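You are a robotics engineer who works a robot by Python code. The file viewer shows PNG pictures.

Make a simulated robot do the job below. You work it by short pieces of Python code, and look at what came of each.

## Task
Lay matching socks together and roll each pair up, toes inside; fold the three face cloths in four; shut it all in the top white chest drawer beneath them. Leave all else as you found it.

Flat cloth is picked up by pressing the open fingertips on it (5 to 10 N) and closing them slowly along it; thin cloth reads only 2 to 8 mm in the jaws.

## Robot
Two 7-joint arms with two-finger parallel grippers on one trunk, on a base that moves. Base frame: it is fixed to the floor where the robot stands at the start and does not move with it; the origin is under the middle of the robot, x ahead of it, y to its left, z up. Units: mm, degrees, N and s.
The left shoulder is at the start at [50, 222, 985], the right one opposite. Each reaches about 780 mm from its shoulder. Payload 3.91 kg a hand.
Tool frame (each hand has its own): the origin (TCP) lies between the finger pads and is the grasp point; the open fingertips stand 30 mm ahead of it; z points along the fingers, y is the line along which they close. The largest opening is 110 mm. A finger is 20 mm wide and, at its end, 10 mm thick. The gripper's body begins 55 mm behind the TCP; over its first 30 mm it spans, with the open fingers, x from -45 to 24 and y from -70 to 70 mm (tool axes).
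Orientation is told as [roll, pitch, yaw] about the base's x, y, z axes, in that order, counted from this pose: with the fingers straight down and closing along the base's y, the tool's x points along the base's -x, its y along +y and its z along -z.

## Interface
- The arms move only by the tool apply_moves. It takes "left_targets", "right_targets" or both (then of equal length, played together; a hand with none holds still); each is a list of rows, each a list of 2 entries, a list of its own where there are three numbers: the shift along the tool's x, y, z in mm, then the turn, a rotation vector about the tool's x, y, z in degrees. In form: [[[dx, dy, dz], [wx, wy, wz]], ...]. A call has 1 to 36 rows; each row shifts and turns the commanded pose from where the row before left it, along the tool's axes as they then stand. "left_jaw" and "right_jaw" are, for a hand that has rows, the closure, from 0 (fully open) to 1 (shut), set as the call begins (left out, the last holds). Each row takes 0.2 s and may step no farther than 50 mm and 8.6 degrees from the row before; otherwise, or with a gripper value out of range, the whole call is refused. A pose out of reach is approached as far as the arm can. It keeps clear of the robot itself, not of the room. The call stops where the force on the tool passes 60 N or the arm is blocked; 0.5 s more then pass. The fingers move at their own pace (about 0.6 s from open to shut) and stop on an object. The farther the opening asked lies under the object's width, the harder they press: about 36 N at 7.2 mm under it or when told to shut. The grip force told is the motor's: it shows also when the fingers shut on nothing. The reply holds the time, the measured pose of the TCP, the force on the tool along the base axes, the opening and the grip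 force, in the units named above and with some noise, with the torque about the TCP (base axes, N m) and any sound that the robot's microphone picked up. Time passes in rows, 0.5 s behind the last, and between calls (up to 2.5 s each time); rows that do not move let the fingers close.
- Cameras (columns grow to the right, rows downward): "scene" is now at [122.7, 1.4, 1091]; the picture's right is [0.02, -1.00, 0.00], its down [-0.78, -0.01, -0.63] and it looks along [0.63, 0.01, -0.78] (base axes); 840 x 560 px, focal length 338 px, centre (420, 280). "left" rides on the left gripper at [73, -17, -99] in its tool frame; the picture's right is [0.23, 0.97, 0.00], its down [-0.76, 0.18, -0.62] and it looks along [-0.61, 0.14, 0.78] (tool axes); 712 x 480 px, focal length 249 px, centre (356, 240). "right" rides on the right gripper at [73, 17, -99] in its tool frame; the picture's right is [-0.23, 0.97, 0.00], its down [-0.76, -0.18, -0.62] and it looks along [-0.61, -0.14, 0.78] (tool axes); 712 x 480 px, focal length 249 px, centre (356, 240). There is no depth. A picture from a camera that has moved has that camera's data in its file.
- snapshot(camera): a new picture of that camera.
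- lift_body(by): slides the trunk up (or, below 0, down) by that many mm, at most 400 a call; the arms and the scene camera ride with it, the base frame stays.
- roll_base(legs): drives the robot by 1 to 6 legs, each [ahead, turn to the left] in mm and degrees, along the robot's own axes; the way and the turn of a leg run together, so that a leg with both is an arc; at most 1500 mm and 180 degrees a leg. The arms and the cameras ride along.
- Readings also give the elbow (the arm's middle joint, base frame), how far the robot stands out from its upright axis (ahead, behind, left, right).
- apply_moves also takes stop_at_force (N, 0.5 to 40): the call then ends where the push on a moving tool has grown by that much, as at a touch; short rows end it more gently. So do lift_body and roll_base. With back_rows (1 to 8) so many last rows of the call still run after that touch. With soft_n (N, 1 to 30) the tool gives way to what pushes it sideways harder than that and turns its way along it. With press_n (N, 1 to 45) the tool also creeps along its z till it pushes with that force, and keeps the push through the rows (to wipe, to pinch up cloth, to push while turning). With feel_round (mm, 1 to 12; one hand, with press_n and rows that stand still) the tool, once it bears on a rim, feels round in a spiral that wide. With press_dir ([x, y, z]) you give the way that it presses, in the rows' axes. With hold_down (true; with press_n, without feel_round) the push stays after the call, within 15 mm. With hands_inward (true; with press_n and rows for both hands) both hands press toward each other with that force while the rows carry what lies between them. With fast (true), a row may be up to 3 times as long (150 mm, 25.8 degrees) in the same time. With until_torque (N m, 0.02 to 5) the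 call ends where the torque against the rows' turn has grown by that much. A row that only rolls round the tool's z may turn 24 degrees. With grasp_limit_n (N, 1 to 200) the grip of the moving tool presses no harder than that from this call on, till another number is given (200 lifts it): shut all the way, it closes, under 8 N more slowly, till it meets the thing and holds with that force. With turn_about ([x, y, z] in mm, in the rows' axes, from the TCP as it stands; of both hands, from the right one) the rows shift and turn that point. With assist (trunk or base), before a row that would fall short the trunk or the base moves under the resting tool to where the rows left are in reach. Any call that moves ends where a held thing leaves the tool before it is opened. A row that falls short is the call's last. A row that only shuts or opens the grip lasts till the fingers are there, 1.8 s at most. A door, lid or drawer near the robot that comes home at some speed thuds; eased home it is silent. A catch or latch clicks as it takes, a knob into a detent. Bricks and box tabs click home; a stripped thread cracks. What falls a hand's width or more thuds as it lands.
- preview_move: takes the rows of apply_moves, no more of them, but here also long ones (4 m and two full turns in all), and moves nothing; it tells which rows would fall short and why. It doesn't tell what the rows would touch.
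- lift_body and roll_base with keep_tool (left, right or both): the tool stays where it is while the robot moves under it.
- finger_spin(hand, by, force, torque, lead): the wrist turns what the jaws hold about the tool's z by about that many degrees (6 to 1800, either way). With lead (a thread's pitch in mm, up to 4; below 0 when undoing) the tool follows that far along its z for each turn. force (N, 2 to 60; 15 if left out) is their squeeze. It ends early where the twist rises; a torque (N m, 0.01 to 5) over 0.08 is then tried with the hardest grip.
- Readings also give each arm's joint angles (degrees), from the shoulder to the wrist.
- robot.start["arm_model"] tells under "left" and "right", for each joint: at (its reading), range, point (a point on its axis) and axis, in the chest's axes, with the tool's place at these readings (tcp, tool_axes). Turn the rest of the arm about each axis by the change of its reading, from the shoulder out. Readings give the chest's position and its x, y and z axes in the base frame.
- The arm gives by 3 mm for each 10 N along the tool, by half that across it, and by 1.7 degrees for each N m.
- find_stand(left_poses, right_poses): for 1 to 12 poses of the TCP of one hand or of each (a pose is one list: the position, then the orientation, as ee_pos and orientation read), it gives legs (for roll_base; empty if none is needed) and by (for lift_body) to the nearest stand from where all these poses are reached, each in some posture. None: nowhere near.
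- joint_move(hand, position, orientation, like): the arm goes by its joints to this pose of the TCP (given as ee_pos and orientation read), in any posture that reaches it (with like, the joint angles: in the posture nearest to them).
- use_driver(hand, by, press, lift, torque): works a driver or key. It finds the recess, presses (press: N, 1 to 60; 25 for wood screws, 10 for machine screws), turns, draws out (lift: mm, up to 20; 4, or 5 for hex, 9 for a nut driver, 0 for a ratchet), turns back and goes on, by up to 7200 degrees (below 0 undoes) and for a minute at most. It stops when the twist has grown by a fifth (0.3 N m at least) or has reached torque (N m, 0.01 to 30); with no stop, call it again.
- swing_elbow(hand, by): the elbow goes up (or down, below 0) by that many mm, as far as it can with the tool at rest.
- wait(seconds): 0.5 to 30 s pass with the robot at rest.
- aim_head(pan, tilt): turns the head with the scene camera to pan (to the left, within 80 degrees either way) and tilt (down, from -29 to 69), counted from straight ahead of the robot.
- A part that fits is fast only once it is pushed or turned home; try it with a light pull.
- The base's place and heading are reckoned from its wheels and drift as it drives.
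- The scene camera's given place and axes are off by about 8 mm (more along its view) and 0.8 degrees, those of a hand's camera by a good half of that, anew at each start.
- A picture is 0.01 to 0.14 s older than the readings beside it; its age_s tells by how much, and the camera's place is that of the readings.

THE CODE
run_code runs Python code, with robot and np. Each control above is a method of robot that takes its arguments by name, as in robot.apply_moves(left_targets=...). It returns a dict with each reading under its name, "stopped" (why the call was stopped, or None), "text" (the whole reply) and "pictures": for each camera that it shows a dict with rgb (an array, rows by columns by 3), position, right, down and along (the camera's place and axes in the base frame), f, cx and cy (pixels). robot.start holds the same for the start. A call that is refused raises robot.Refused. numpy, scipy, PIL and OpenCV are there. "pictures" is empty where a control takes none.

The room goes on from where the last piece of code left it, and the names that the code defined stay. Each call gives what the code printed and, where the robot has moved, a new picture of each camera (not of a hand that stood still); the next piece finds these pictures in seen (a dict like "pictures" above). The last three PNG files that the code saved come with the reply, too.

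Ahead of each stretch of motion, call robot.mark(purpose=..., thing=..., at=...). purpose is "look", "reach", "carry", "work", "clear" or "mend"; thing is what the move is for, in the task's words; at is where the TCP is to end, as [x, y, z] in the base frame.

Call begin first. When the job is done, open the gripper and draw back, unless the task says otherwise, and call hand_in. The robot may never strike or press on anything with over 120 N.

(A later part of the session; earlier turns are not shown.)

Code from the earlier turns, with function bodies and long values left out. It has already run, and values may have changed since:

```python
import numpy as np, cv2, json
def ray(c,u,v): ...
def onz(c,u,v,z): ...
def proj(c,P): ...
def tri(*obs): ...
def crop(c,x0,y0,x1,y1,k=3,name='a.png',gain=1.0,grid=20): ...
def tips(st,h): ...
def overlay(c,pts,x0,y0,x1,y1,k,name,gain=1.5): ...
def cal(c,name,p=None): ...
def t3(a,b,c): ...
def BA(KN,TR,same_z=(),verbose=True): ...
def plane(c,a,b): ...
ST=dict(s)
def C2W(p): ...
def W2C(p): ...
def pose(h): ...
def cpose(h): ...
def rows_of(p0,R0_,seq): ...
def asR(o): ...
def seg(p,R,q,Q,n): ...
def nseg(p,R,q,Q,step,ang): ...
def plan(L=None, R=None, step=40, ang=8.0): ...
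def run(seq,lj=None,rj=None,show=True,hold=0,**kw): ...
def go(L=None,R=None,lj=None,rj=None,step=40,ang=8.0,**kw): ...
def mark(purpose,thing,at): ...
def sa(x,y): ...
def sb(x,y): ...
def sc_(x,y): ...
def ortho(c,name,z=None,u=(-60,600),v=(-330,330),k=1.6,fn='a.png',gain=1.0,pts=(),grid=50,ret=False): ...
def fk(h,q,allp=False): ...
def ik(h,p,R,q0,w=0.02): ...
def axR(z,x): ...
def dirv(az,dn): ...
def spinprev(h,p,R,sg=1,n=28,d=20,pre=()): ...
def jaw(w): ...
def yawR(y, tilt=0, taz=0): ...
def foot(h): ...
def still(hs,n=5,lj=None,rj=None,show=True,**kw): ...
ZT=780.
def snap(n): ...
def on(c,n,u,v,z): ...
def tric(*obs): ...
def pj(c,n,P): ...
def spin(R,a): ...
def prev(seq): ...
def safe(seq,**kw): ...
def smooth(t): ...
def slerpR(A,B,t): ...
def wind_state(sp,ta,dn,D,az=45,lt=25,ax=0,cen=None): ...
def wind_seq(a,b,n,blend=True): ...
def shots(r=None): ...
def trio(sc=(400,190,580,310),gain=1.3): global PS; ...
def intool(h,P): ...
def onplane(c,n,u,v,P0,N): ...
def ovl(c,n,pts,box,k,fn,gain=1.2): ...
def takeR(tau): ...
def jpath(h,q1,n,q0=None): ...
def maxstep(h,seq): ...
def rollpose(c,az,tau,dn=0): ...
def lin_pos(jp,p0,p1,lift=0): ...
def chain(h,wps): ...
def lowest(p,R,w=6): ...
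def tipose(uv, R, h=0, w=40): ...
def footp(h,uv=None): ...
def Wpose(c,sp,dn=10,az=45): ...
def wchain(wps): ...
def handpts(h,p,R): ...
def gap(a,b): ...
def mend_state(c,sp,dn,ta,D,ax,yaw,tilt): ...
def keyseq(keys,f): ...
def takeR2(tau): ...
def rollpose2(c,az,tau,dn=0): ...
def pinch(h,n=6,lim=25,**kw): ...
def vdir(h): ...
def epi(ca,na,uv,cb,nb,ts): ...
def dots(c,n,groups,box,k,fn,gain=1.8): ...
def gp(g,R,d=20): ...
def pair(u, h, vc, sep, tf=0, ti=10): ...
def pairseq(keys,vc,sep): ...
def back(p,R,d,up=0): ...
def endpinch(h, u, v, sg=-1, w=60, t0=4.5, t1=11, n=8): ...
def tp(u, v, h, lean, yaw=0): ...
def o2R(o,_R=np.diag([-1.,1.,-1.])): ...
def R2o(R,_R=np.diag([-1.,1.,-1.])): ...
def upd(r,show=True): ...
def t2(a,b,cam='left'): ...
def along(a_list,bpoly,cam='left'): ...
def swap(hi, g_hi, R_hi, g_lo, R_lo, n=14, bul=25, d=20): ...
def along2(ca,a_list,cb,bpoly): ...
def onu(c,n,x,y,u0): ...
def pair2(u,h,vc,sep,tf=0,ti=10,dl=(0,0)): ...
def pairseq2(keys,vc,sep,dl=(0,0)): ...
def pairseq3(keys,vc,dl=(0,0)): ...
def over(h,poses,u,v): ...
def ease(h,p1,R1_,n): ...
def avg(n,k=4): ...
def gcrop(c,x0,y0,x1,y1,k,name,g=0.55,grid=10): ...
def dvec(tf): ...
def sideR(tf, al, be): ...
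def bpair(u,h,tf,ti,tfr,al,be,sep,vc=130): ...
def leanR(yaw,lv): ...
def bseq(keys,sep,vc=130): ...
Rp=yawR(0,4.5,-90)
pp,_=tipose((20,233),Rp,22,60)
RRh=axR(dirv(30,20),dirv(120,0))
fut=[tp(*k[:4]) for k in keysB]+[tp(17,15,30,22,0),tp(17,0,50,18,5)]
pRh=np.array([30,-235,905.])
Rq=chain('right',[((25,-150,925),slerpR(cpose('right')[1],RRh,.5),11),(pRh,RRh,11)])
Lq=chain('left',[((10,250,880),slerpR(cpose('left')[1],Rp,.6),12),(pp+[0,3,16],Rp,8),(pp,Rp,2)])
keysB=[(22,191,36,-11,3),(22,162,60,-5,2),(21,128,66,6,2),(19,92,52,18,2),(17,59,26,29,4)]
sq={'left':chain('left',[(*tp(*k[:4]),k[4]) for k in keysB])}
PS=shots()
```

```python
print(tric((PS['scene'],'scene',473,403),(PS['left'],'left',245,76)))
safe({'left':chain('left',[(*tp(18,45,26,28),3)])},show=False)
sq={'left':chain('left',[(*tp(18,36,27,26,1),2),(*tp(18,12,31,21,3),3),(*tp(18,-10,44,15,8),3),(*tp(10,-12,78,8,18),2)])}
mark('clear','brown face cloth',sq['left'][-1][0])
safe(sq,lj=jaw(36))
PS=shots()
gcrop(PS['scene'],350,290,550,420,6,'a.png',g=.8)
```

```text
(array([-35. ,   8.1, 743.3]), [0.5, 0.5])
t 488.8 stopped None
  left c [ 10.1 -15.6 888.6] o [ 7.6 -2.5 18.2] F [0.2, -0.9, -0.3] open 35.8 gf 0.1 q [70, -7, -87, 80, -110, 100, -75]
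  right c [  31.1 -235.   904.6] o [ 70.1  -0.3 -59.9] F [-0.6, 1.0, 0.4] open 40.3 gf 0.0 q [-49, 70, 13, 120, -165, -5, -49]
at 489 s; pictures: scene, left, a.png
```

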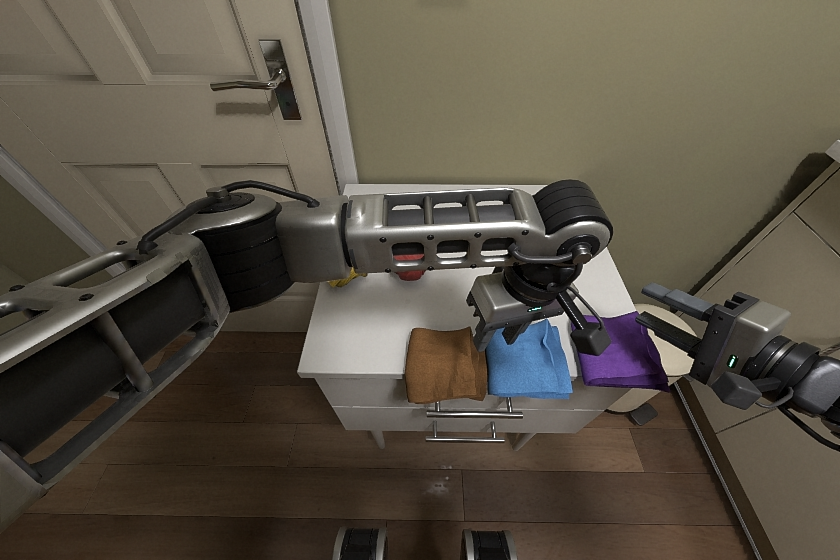

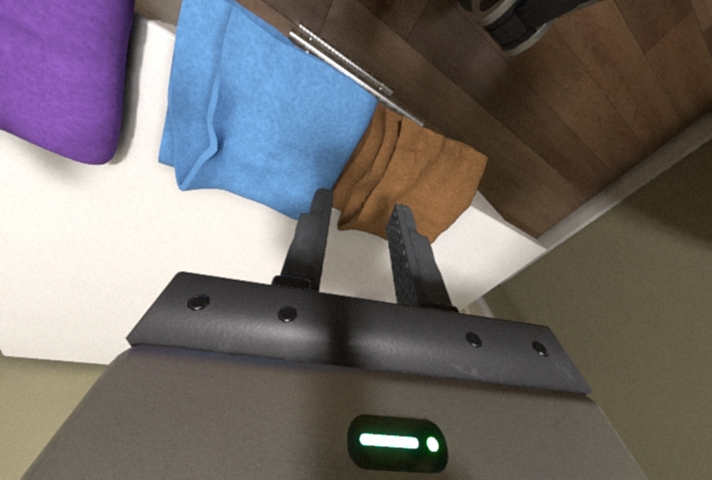

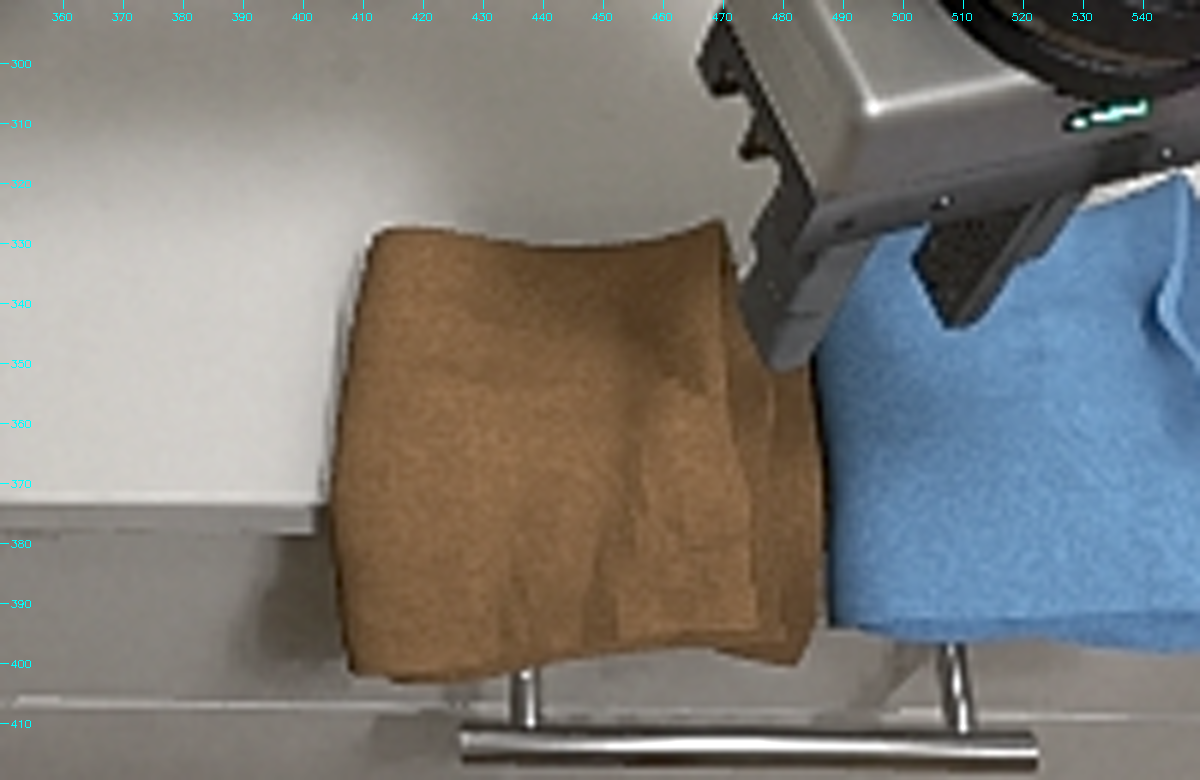

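```python
SH=np.array([125,0,140.])
def chain0(cur,wps):
    out=[]
    for p,R,n in wps: out+=seg(*cur,np.array(p,float),R,n);cur=(np.array(p,float),R)
    return out
def prevS(d,SH=SH):
    return prev({h:chain(h,[(np.array(p,float)+SH,R,n) for p,R,n in w]) for h,w in d.items()})
RLb=axR(dirv(0,5),[0,-1,0]);RLu=axR(dirv(0,50),[0,-1,0])
Lw=[((-125,70,790),slerpR(cpose('left')[1],RLb,.6),8),((-95,58,772),RLb,6),((-32,58,770),RLb,2),((-37,58,792),RLb,1),((-20,90,880),RLu,6),((30,170,960),RLu,3)]
print('left',prevS({'left':Lw}))
for az,dn in[(30,15),(45,15),(55,10),(45,25)]:
    RH=axR(dirv(az,dn),dirv(az+90,0));ph=np.array([-29,-20,670.])
    Rw=[(ph-80*RH[:,2],RH,6),(ph,RH,2),(ph+[-280,0,0],RH,8)]
    P=handpts('right',ph,RH);print(az,dn,prevS({'right':Rw}),P[:,0].max().round(),P[P[:,0]>-50][:,2].max().round())
print(tric((PS['scene'],'scene',483,400),(PS['left'],'left',378,102)),tric((PS['scene'],'scene',409,402),(PS['left'],'left',488,156)))
PS=shots();gcrop(PS['scene'],350,290,550,420,6,'a.png',g=.8)
```

```text
left True
PREVIEW: right hand would fall short: row 14, 15, 16 (row 14: the arm would meet the robot's body; short by 29.0 mm and 0.0 degrees; no clear posture reaches the last pose from here; it does with the base -100.0 mm ahead and 0.0 to the left; with assist the robot looks for a place from which the rows are in reach)
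30 15 False 6.0 752.0
PREVIEW: right hand would fall short: row 14, 15, 16 (row 14: the arm would meet the robot's body; short by 10.0 mm and 0.0 degrees; no clear posture reaches the last pose from here; it does with the base -100.0 mm ahead and 0.0 to the left; it does with the tool turned by [4.0, 7.0, 29.0] degrees about the base axes; with assist the robot looks for a place from which the rows are in reach)
45 15 False 2.0 758.0
PREVIEW: right hand would fall short: row 14, 15, 16 (row 14: the arm would meet the robot's body; short by 10.0 mm and 0.0 degrees; no clear posture reaches the last pose from here; it does with the base -100.0 mm ahead and 0.0 to the left; it does with the tool turned by [2.0, 5.0, 30.0] degrees about the base axes; with assist the robot looks for a place from which the rows are in reach)
55 10 False -2.0 757.0
PREVIEW: right hand would fall short: row 14, 15, 16 (row 14: the arm would meet the robot's body; short by 4.0 mm and 0.0 degrees; no clear posture reaches the last pose from here; it does with the base -100.0 mm ahead and 0.0 to the left; it does with the tool turned by [7.0, 11.0, 27.0] degrees about the base axes; with assist the robot looks for a place from which the rows are in reach)
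45 25 False 3.0 778.0
(array([-33.8,  -5.9, 754.4]), [1.2, 1.2]) (array([-47.5, 107.2, 771.7]), [1.9, 1.9])
at 489 s; pictures: scene, a.png
```

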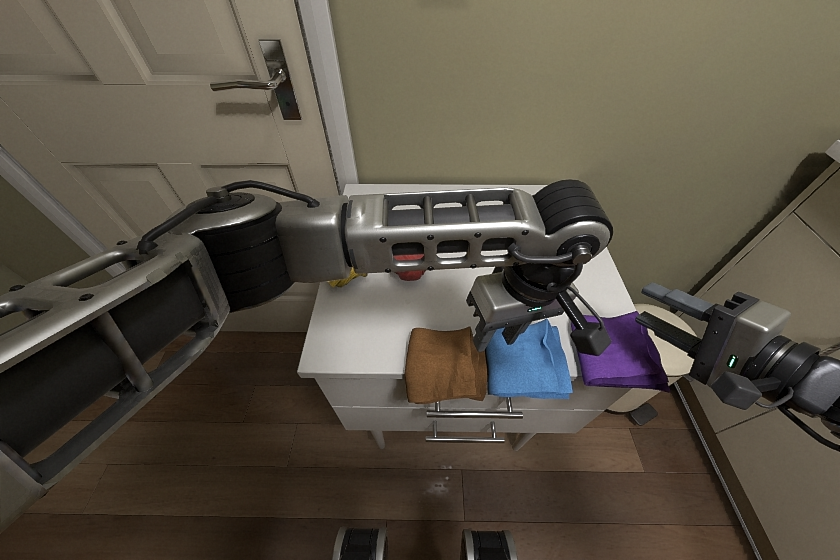

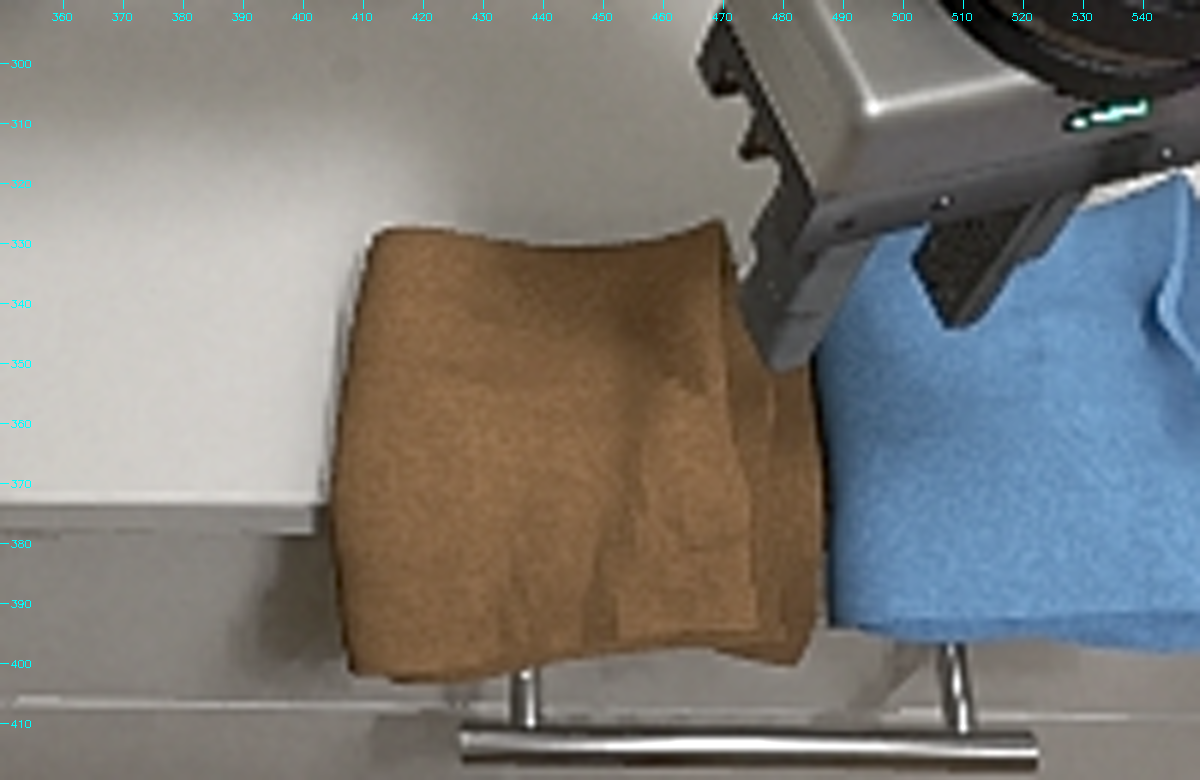

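```python
for sh,az,dn,v in[(125,62,5,-45),(125,66,5,-68),(145,55,5,-45),(145,62,5,-45),(145,62,5,-65)]:
    RH=axR(dirv(az,dn),dirv(az+90,0));ph=np.array([-30,v,670.])
    Rw=[(ph-80*RH[:,2],RH,6),(ph,RH,2),(ph+[-290,0,0],RH,10)]
    P=handpts('right',ph,RH);print(sh,az,dn,v,prevS({'right':Rw},np.array([sh,0,140.])),P[:,0].max().round(),P[P[:,0]>-50][:,2].max().round())
```

```text
125 62 5 -45 True -6.0 751.0
125 66 5 -68 True -8.0 751.0
PREVIEW: right hand would fall short: row 16, 17, 18 (row 16: the arm would meet the robot's body; short by 6.0 mm and 0.0 degrees; no clear posture reaches the last pose from here; it does with the base -100.0 mm ahead and 0.0 to the left; it does with the tool turned by [-9.0, 5.0, 11.0] degrees about the base axes; with assist the robot looks for a place from which the rows are in reach)
145 55 5 -45 False -4.0 749.0
145 62 5 -45 True -6.0 751.0
145 62 5 -65 True -6.0 751.0
at 489 s; pictures: scene
```

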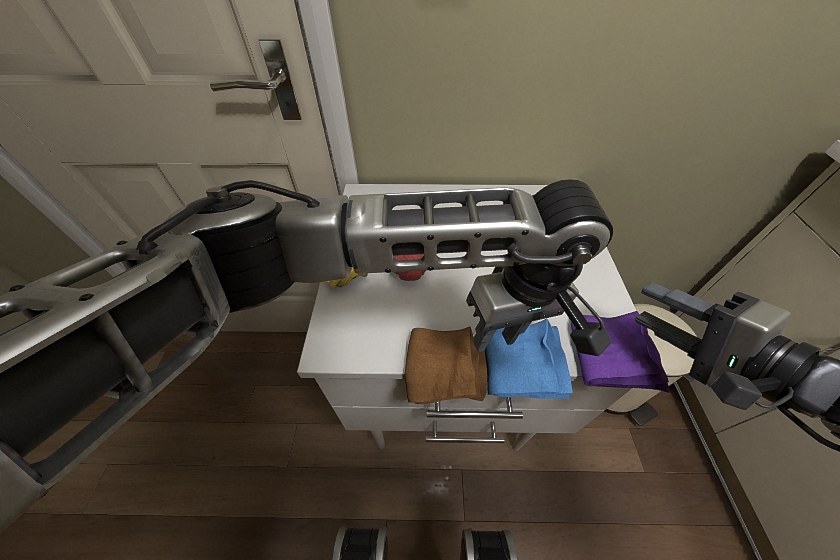

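```python
mark('reach','top drawer',cpose('left')[0]+[-130,0,-135])
r=upd(robot.roll_base(legs=[[-130,0]]))
r=upd(robot.lift_body(by=-135))
print(ST['robot x, y, heading'],ST['chest position'])
PS=shots();Sc=PS['scene']
edge=[(-5,286,780),(-5,-289,780),(492,-289,780),(492,286,780),(-31,82,670),(-31,-87,670),(-31,82,502),(-31,-87,502)]
print([pj(Sc,'scene',np.array(e,float)).round(1) for e in edge])
crop(Sc,270,100,690,460,k=3,name='a.png',gain=1.2,grid=20)
```

```text
t 489.9 stopped None
  left c [-127.1  -16.5  889.3] o [ 7.7 -2.6 17.9] F [1.2, 0.1, 1.0] open 35.8 gf 0.0 q [70, -7, -87, 80, -110, 100, -75]
  right c [-106.6 -235.6  905.7] o [ 70.   -0.3 -60.1] F [-0.2, 1.5, 1.3] open 40.3 gf 0.0 q [-50, 71, 14, 120, -165, -5, -49]
t 492.1 stopped None
  left c [-125.2  -16.4  753.8] o [ 7.7 -2.4 17.9] F [-0.3, -0.7, 1.5] open 35.8 gf 0.0 q [70, -7, -87, 80, -110, 100, -75]
  right c [-104.9 -235.6  770.1] o [ 69.9  -0.2 -60.1] F [-0.4, 2.1, 1.5] open 40.3 gf 0.0 q [-50, 71, 14, 120, -165, -5, -49]
[-19.0, -20.4, 11.5] [-16.4, -16.3, 1037.6]
[array([291.6, 250.8]), array([676.9, 252.4]), array([580.9, 103. ]), array([343.2, 103.6]), array([426.3, 307.3]), array([525.9, 308. ]), array([425.8, 353. ]), array([506.9, 353.7])]
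at 492 s; pictures: scene, right, left, a.png
```

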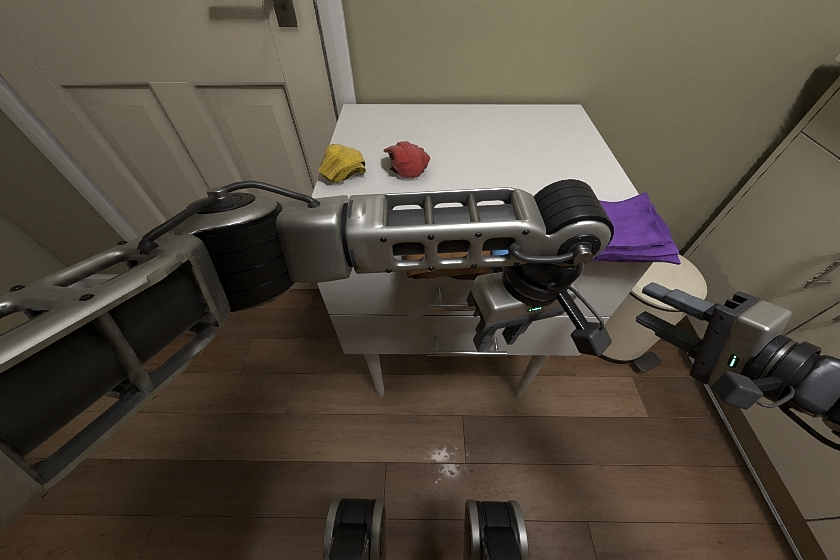

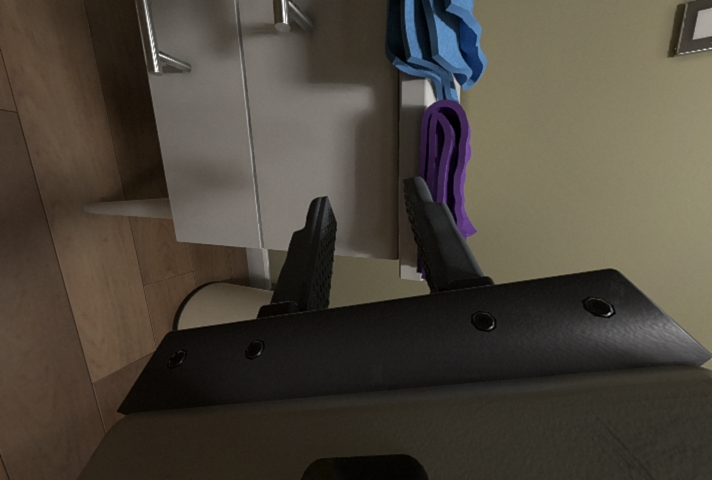

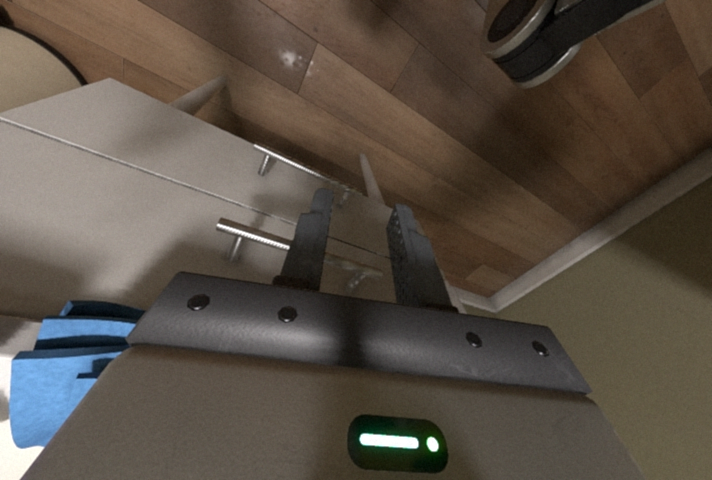

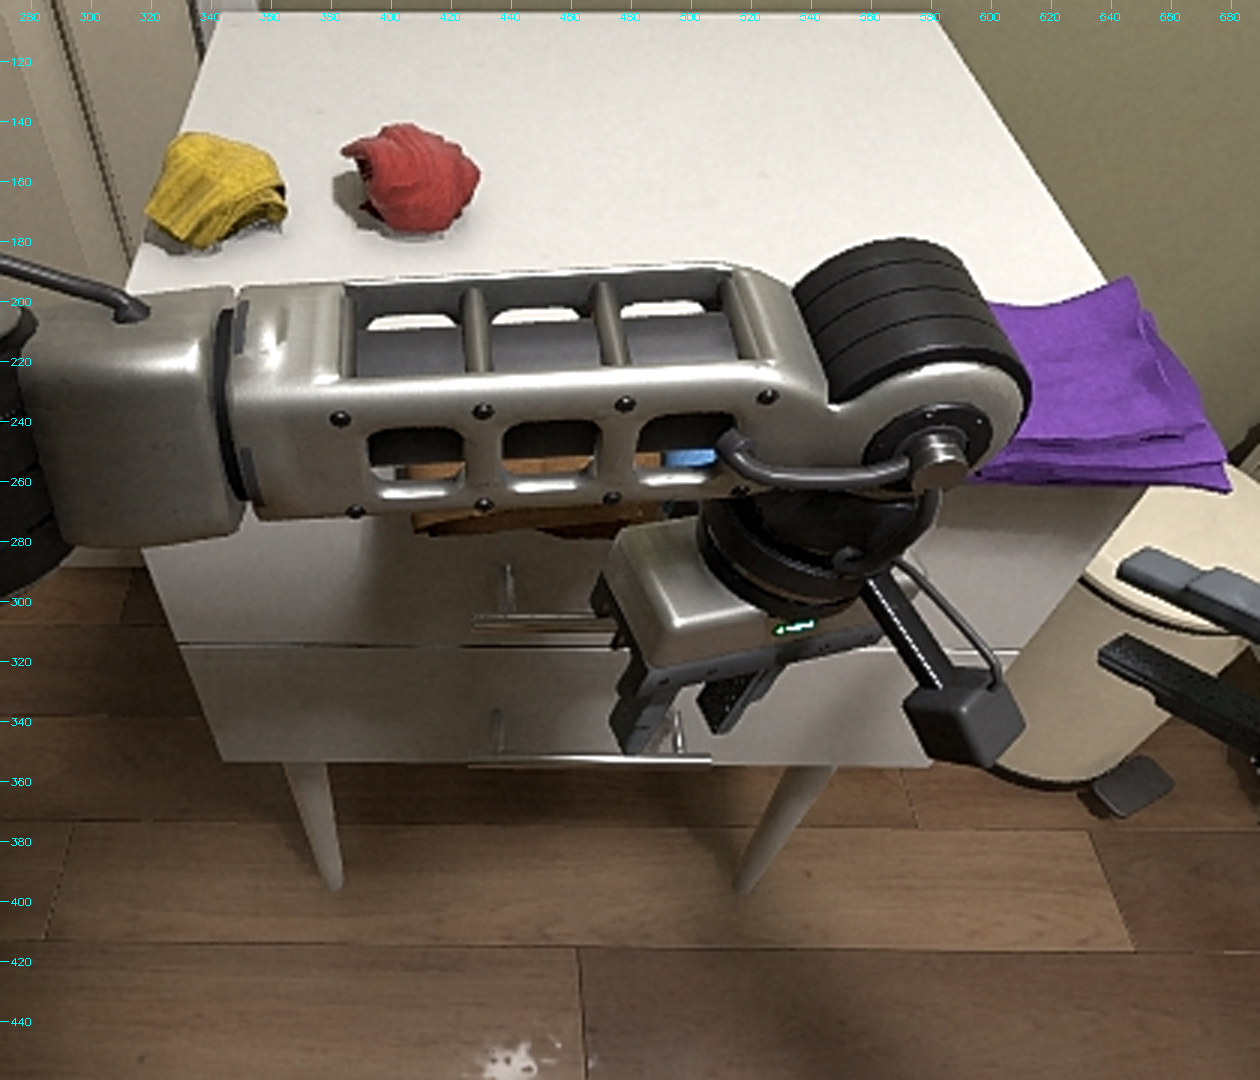

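```python
gcrop(PS['right'],360,0,510,130,7,'b.png',g=.7);gcrop(PS['left'],0,280,170,460,5,'c.png',g=.9)
P0=dict(PS)
RLb=axR(dirv(0,5),[0,-1,0])
sq={'left':chain('left',[((-125,40,765),slerpR(cpose('left')[1],RLb,.65),10),((-100,55,770),RLb,6)])}
print(maxstep('left',sq['left']),max(handpts('left',*a)[:,0].max() for a in sq['left']),min(gap(a,cpose('right')) for a in sq['left']))
mark('reach','brown face cloth',(-35,55,770))
safe(sq,lj=jaw(76))
PS=shots();gcrop(PS['left'],200,120,560,330,3,'a.png',g=.8)
```

```text
(np.float64(5.7539292270576095), np.float64(7.210844747931504)) -61.73915259230698 92.71306789393994
t 495.8 stopped None
  left c [-100.4   54.9  769.8] o [-85.2  -0.2  89.8] F [0.6, -2.1, -1.8] open 75.6 gf 0.0 q [89, -22, -146, 107, -157, 115, 64]
  right c [-104.8 -235.8  769.7] o [ 69.9  -0.2 -60.1] F [1.1, 2.3, 1.3] open 40.3 gf 0.1 q [-50, 71, 14, 120, -165, -5, -49]
at 496 s; pictures: scene, left, b.png, c.png, a.png
```

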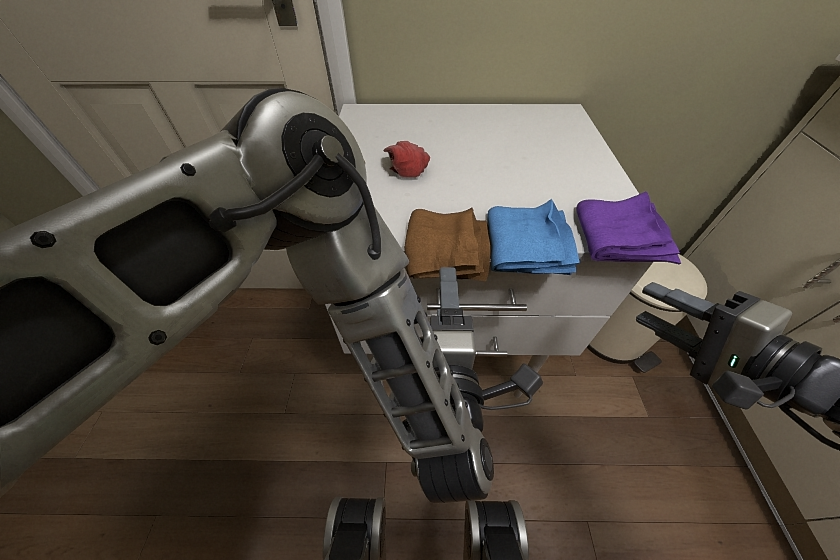

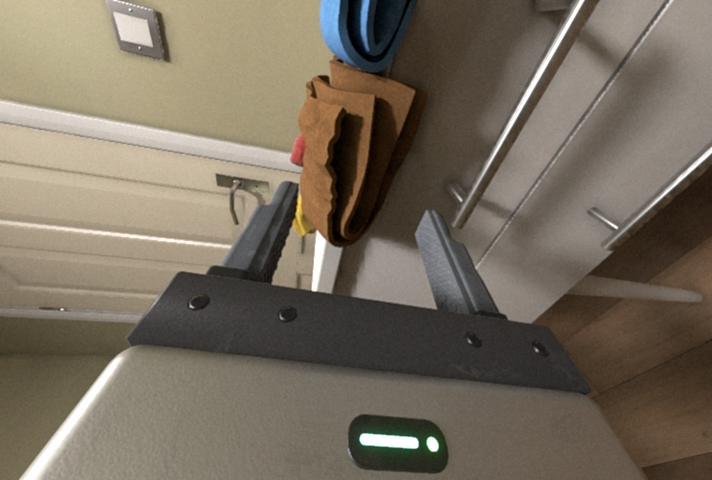

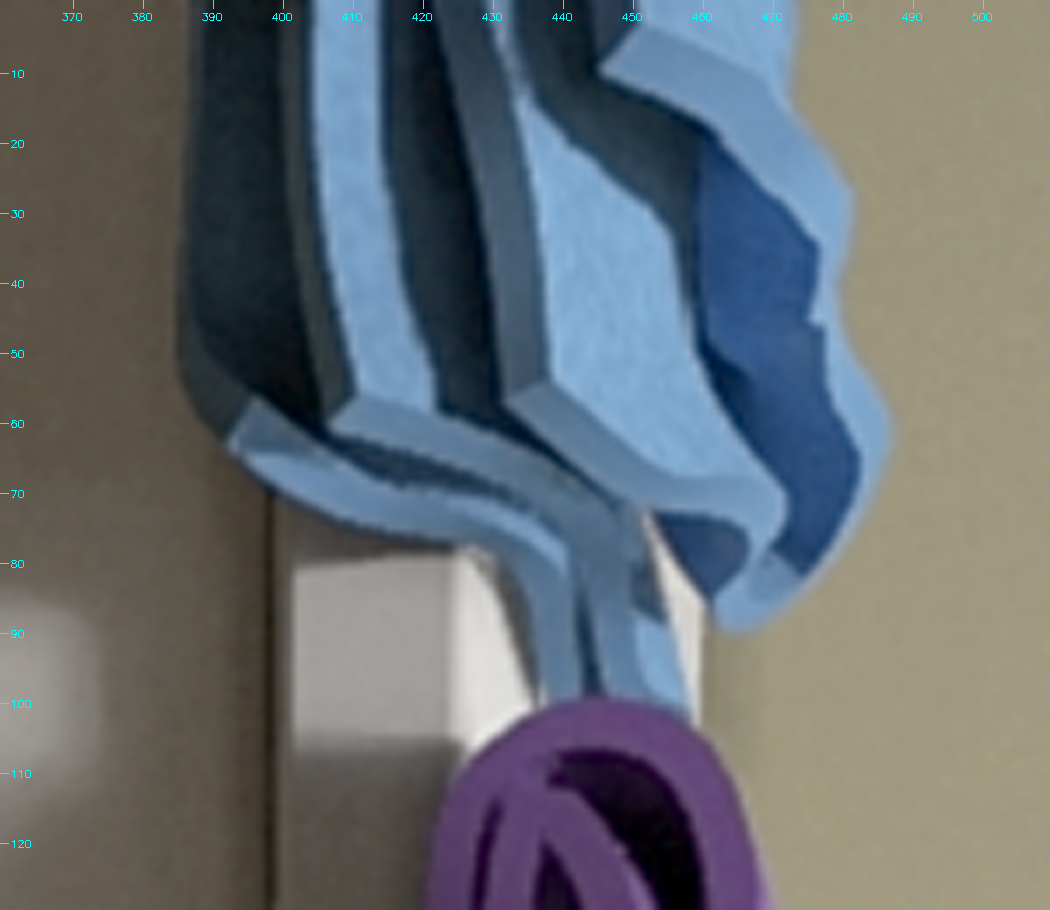

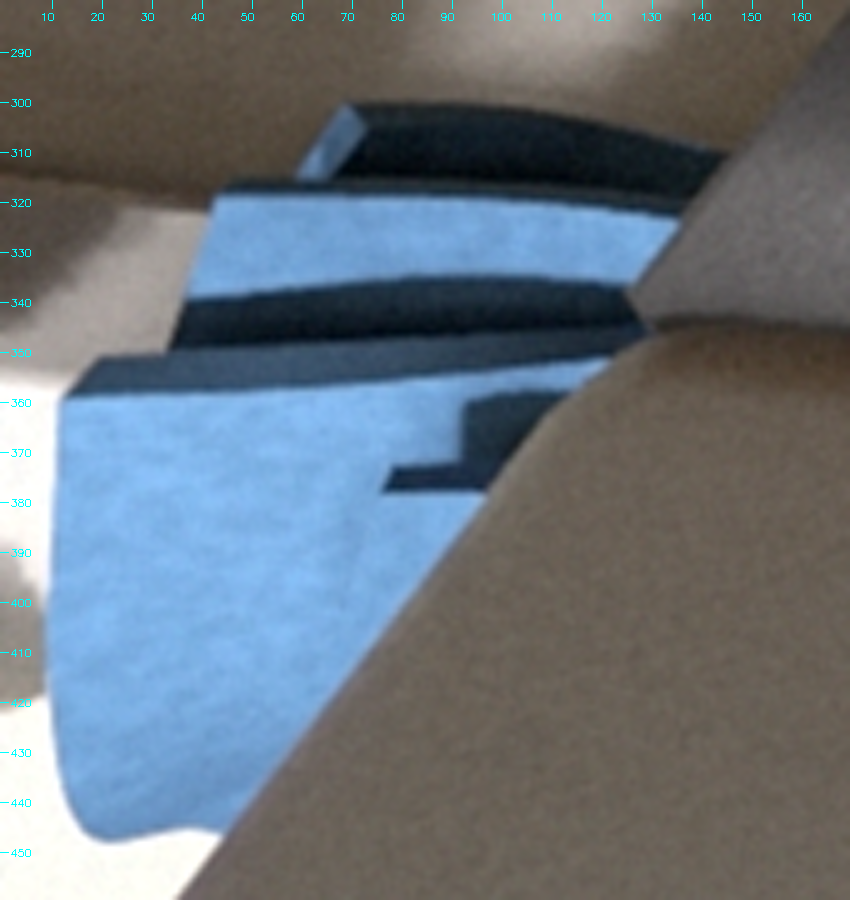

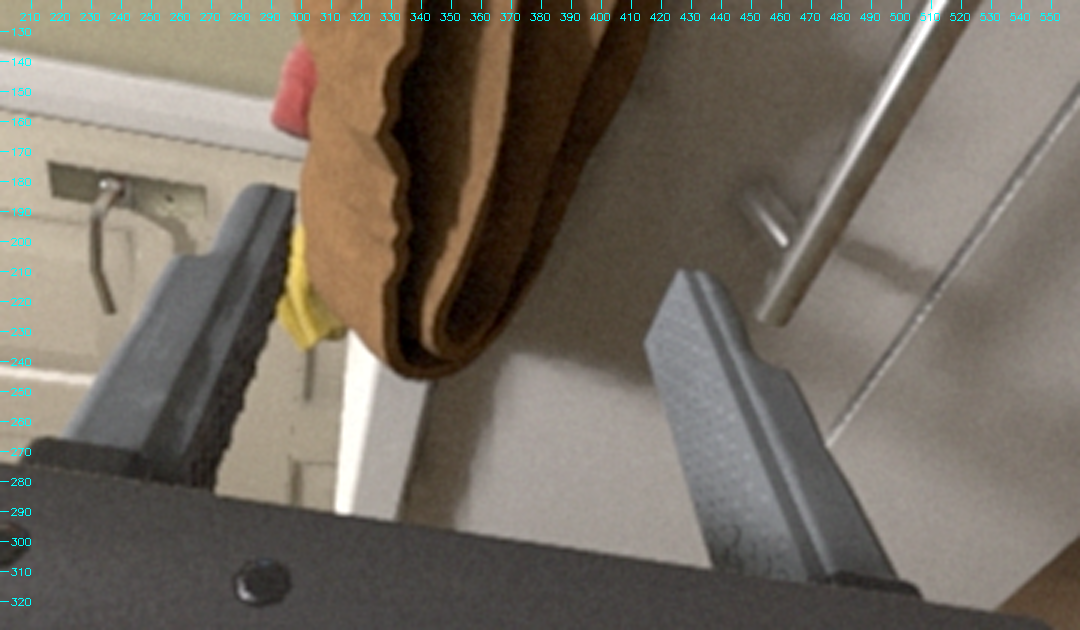

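```python
Lf=PS['left']
for uv in[(412,135),(395,175),(382,205),(368,140),(331,160),(300,165),(300,130)]:
    print(uv,[onu(Lf,'left',*uv,u0).round() for u0 in(-42,-25,10)])
print('blue low corner',tric((P0['right'],'right',393,62),(P0['left'],'left',69,301)),tric((P0['right'],'right',406,61),(P0['left'],'left',43,317)))
print('blue lowest',[onu(P0['right'],'right',386,y,-30).round() for y in(10,50)])
print('slab underside',onu(P0['right'],'right',401,130,-5),'drawer top',onu(P0['right'],'right',397,130,8))
```

```text
(412, 135) [array([-42.,  13., 743.]), array([-25.,  16., 737.]), array([ 10.,  24., 725.])]
(395, 175) [array([-42.,  39., 746.]), array([-25.,  46., 740.]), array([ 10.,  60., 728.])]
(382, 205) [array([-42.,  63., 748.]), array([-25.,  72., 742.]), array([ 10.,  92., 730.])]
(368, 140) [array([-42.,  21., 769.]), array([-25.,  25., 766.]), array([ 10.,  35., 759.])]
(331, 160) [array([-42.,  37., 789.]), array([-25.,  44., 788.]), array([ 10.,  57., 786.])]
(300, 165) [array([-42.,  44., 807.]), array([-25.,  51., 808.]), array([ 10.,  66., 810.])]
(300, 130) [array([-42.,  23., 809.]), array([-25.,  28., 810.]), array([ 10.,  38., 813.])]
blue low corner (array([ -32.4, -131.8,  758.6]), [0.6, 0.6]) (array([ -34.8, -134.5,  768.5]), [0.2, 0.2])
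blue lowest [array([ -30., -100.,  754.]), array([ -30., -123.,  754.])]
slab underside [  -5.  -168.8  758. ] drawer top [   8.  -165.5  751.4]
at 496 s; pictures: none, as the robot has not moved
```

```python
def tipP(t,R): return np.array(t,float)-30*R[:,2]
sq={'left':chain('left',[(tipP((-45,54,769),RLb),RLb,3),(tipP((0,54,769),RLb),RLb,3),(tipP((-10,54,789),RLb),RLb,3)])}
RLu=axR(dirv(0,55),[0,-1,0])
lift=chain0(sq['left'][-1],[(tipP((0,66,835),slerpR(RLb,RLu,.35)),slerpR(RLb,RLu,.35),4),(tipP((5,100,900),slerpR(RLb,RLu,.8)),slerpR(RLb,RLu,.8),4),(tipP((-60,140,920),RLu),RLu,4)])
print(prev({'left':sq['left']+lift}))
mark('reach','brown face cloth',sq['left'][-1][0])
safe(sq,lj=jaw(92))
PS=shots();gcrop(PS['left'],200,20,560,330,3,'a.png',g=.8)
```

```text
True
t 497.9 stopped None
  left c [-39.9  54.  791.4] o [-84.9   0.3  90.1] F [1.5, -1.8, -1.1] open 91.7 gf 0.0 q [93, -16, -142, 103, -161, 105, 58]
  right c [-105.  -235.7  769.6] o [ 69.9  -0.2 -60.1] F [1.2, 2.5, 2.2] open 40.3 gf 0.0 q [-50, 71, 14, 120, -165, -5, -49]
at 498 s; pictures: scene, left, a.png
```

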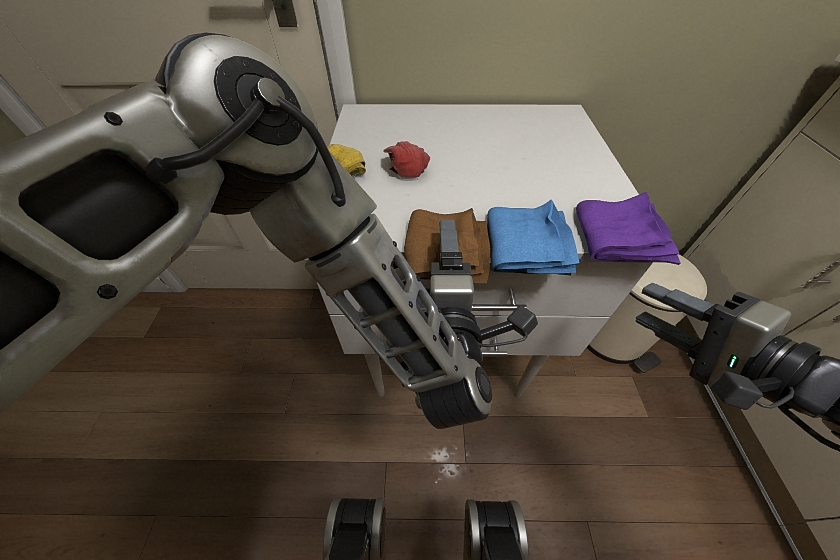

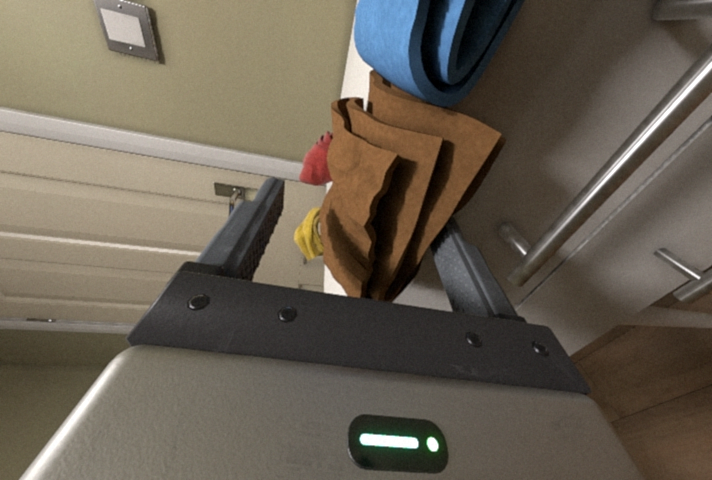

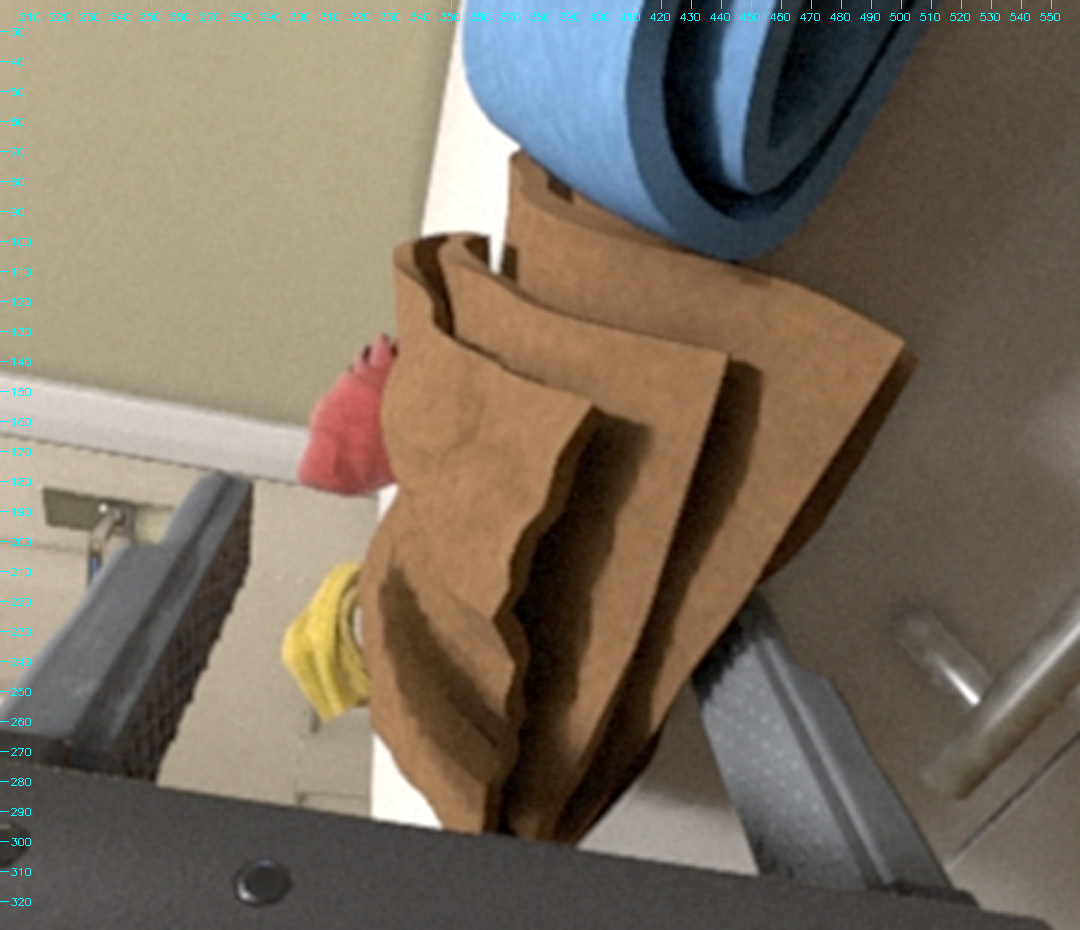

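```python
r=still(['left'],6,lj=1,grasp_limit_n=25)
PS=shots();gcrop(PS['left'],200,20,560,330,3,'a.png',g=.8);gcrop(PS['scene'],380,190,520,300,8,'b.png',g=.8)
```

```text
t 501.6 stopped None
  left c [-39.5  54.  791.8] o [-84.9   0.1  90.1] F [1.7, -1.9, -0.4] open 12.2 gf 19.7 q [94, -16, -142, 103, -161, 105, 58]
  right c [-105.  -235.7  769.6] o [ 69.9  -0.2 -60.1] F [1.1, 2.4, 2.0] open 40.3 gf 0.1 q [-50, 71, 14, 120, -165, -5, -49]
at 502 s; pictures: scene, left, a.png, b.png
```

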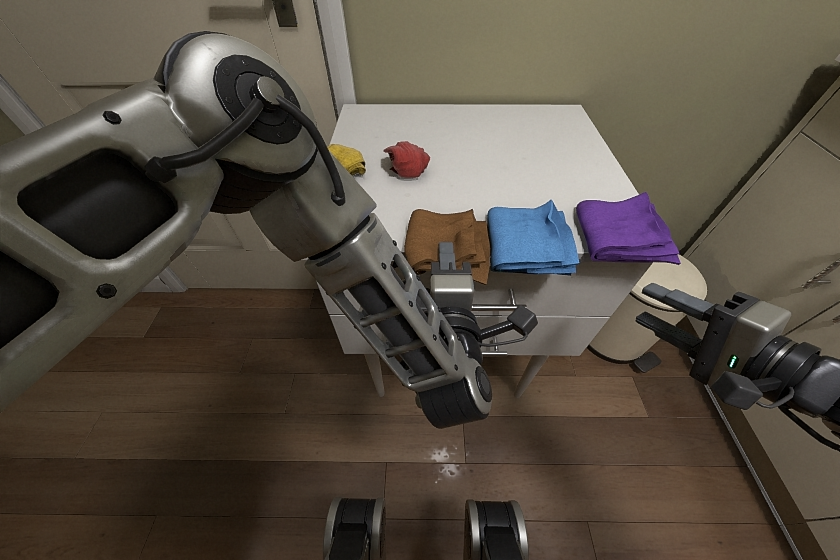

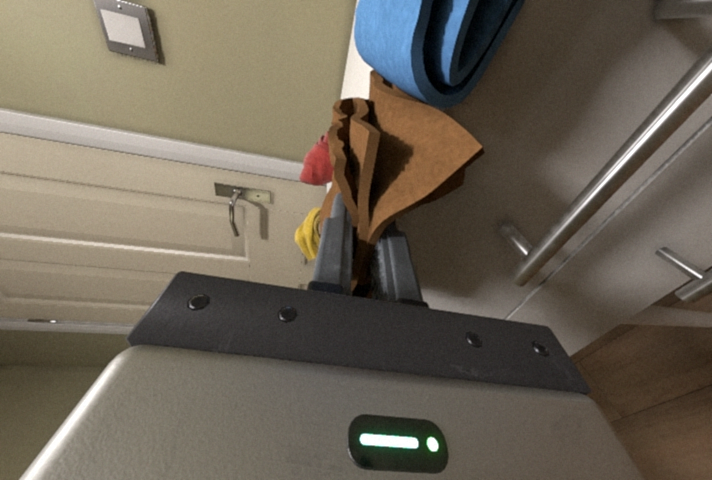

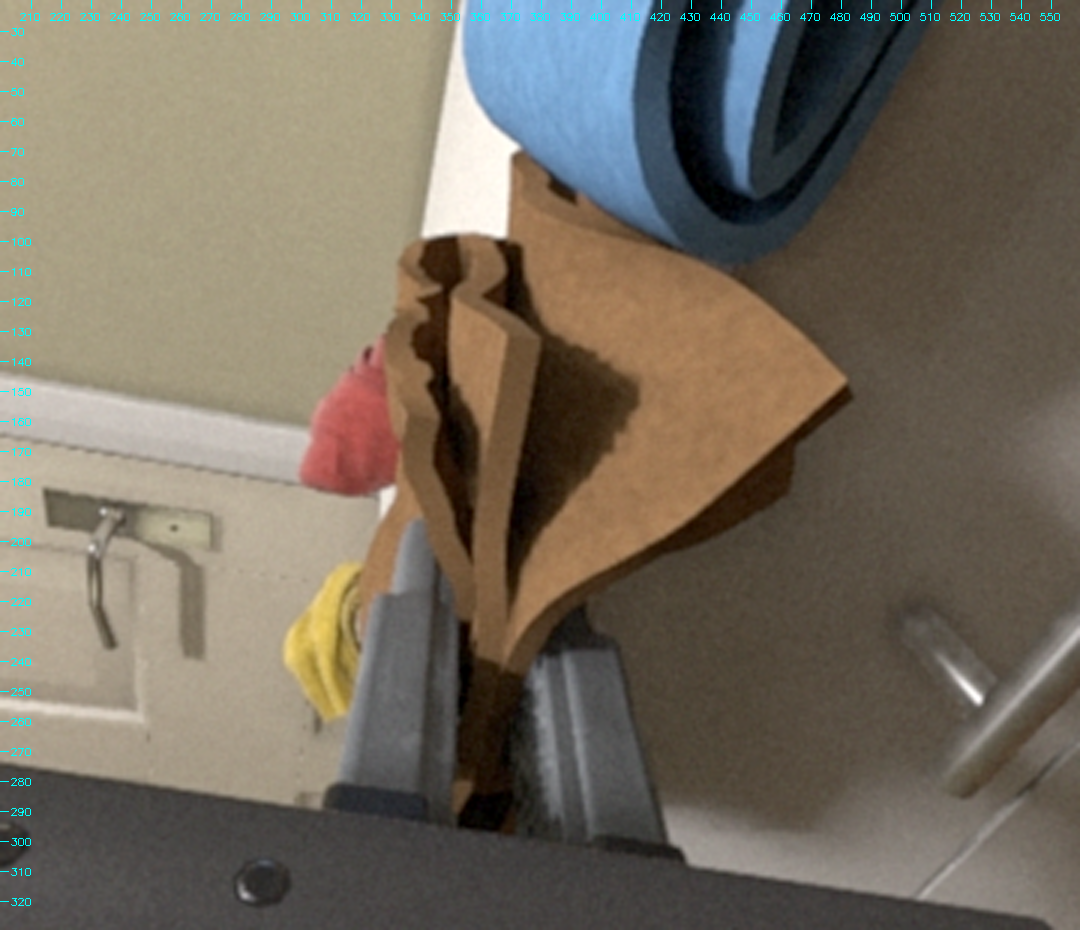

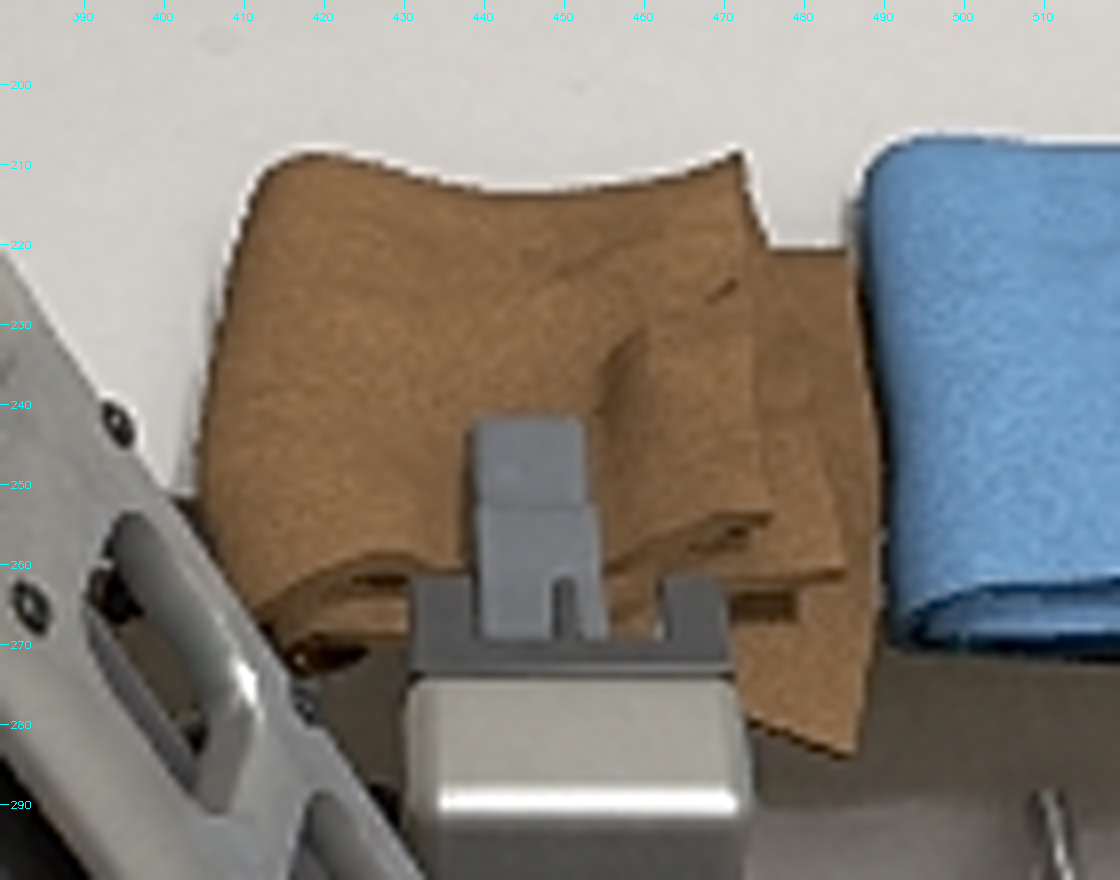

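```python
Rm1,Rm2=slerpR(RLb,RLu,.35),slerpR(RLb,RLu,.8)
Lq=chain('left',[(tipP((0,66,835),Rm1),Rm1,5),(tipP((5,100,900),Rm2),Rm2,5),(tipP((-50,140,915),RLu),RLu,5)])
RH=axR(dirv(62,5),dirv(152,0));ph=np.array([-30,-42,670.])
pre=ph-45*RH[:,2]+[-30,0,0]
Rq=chain('right',[((-110,-170,700),slerpR(cpose('right')[1],RH,.7),9),(pre,RH,6)])
print(min(gap(a,b) for a,b in zip(Lq,Rq)),max(handpts('right',*a)[:,0].max() for a in Rq))
mark('carry','brown face cloth',Lq[-1][0])
safe({'left':Lq,'right':Rq},rj=jaw(36))
PS=shots();gcrop(PS['left'],200,20,560,330,3,'a.png',g=.8);gcrop(PS['right'],240,60,500,300,4,'b.png',g=.7)
```

```text
148.31958476775904 -57.367457442622836
t 505.1 stopped None
  left c [-67.8 140.3 939.2] o [-35.    0.1  90.1] F [2.4, -2.2, -0.8] open 12.0 gf 19.3 q [126, 25, -113, 124, -102, 71, 12]
  right c [-80.8 -81.  673.8] o [ 85.2  -0.1 -28. ] F [0.8, 0.8, 0.7] open 36.2 gf 0.0 q [28, 56, -77, 87, -163, -39, -62]
at 505 s; pictures: scene, right, left, a.png, b.png
```

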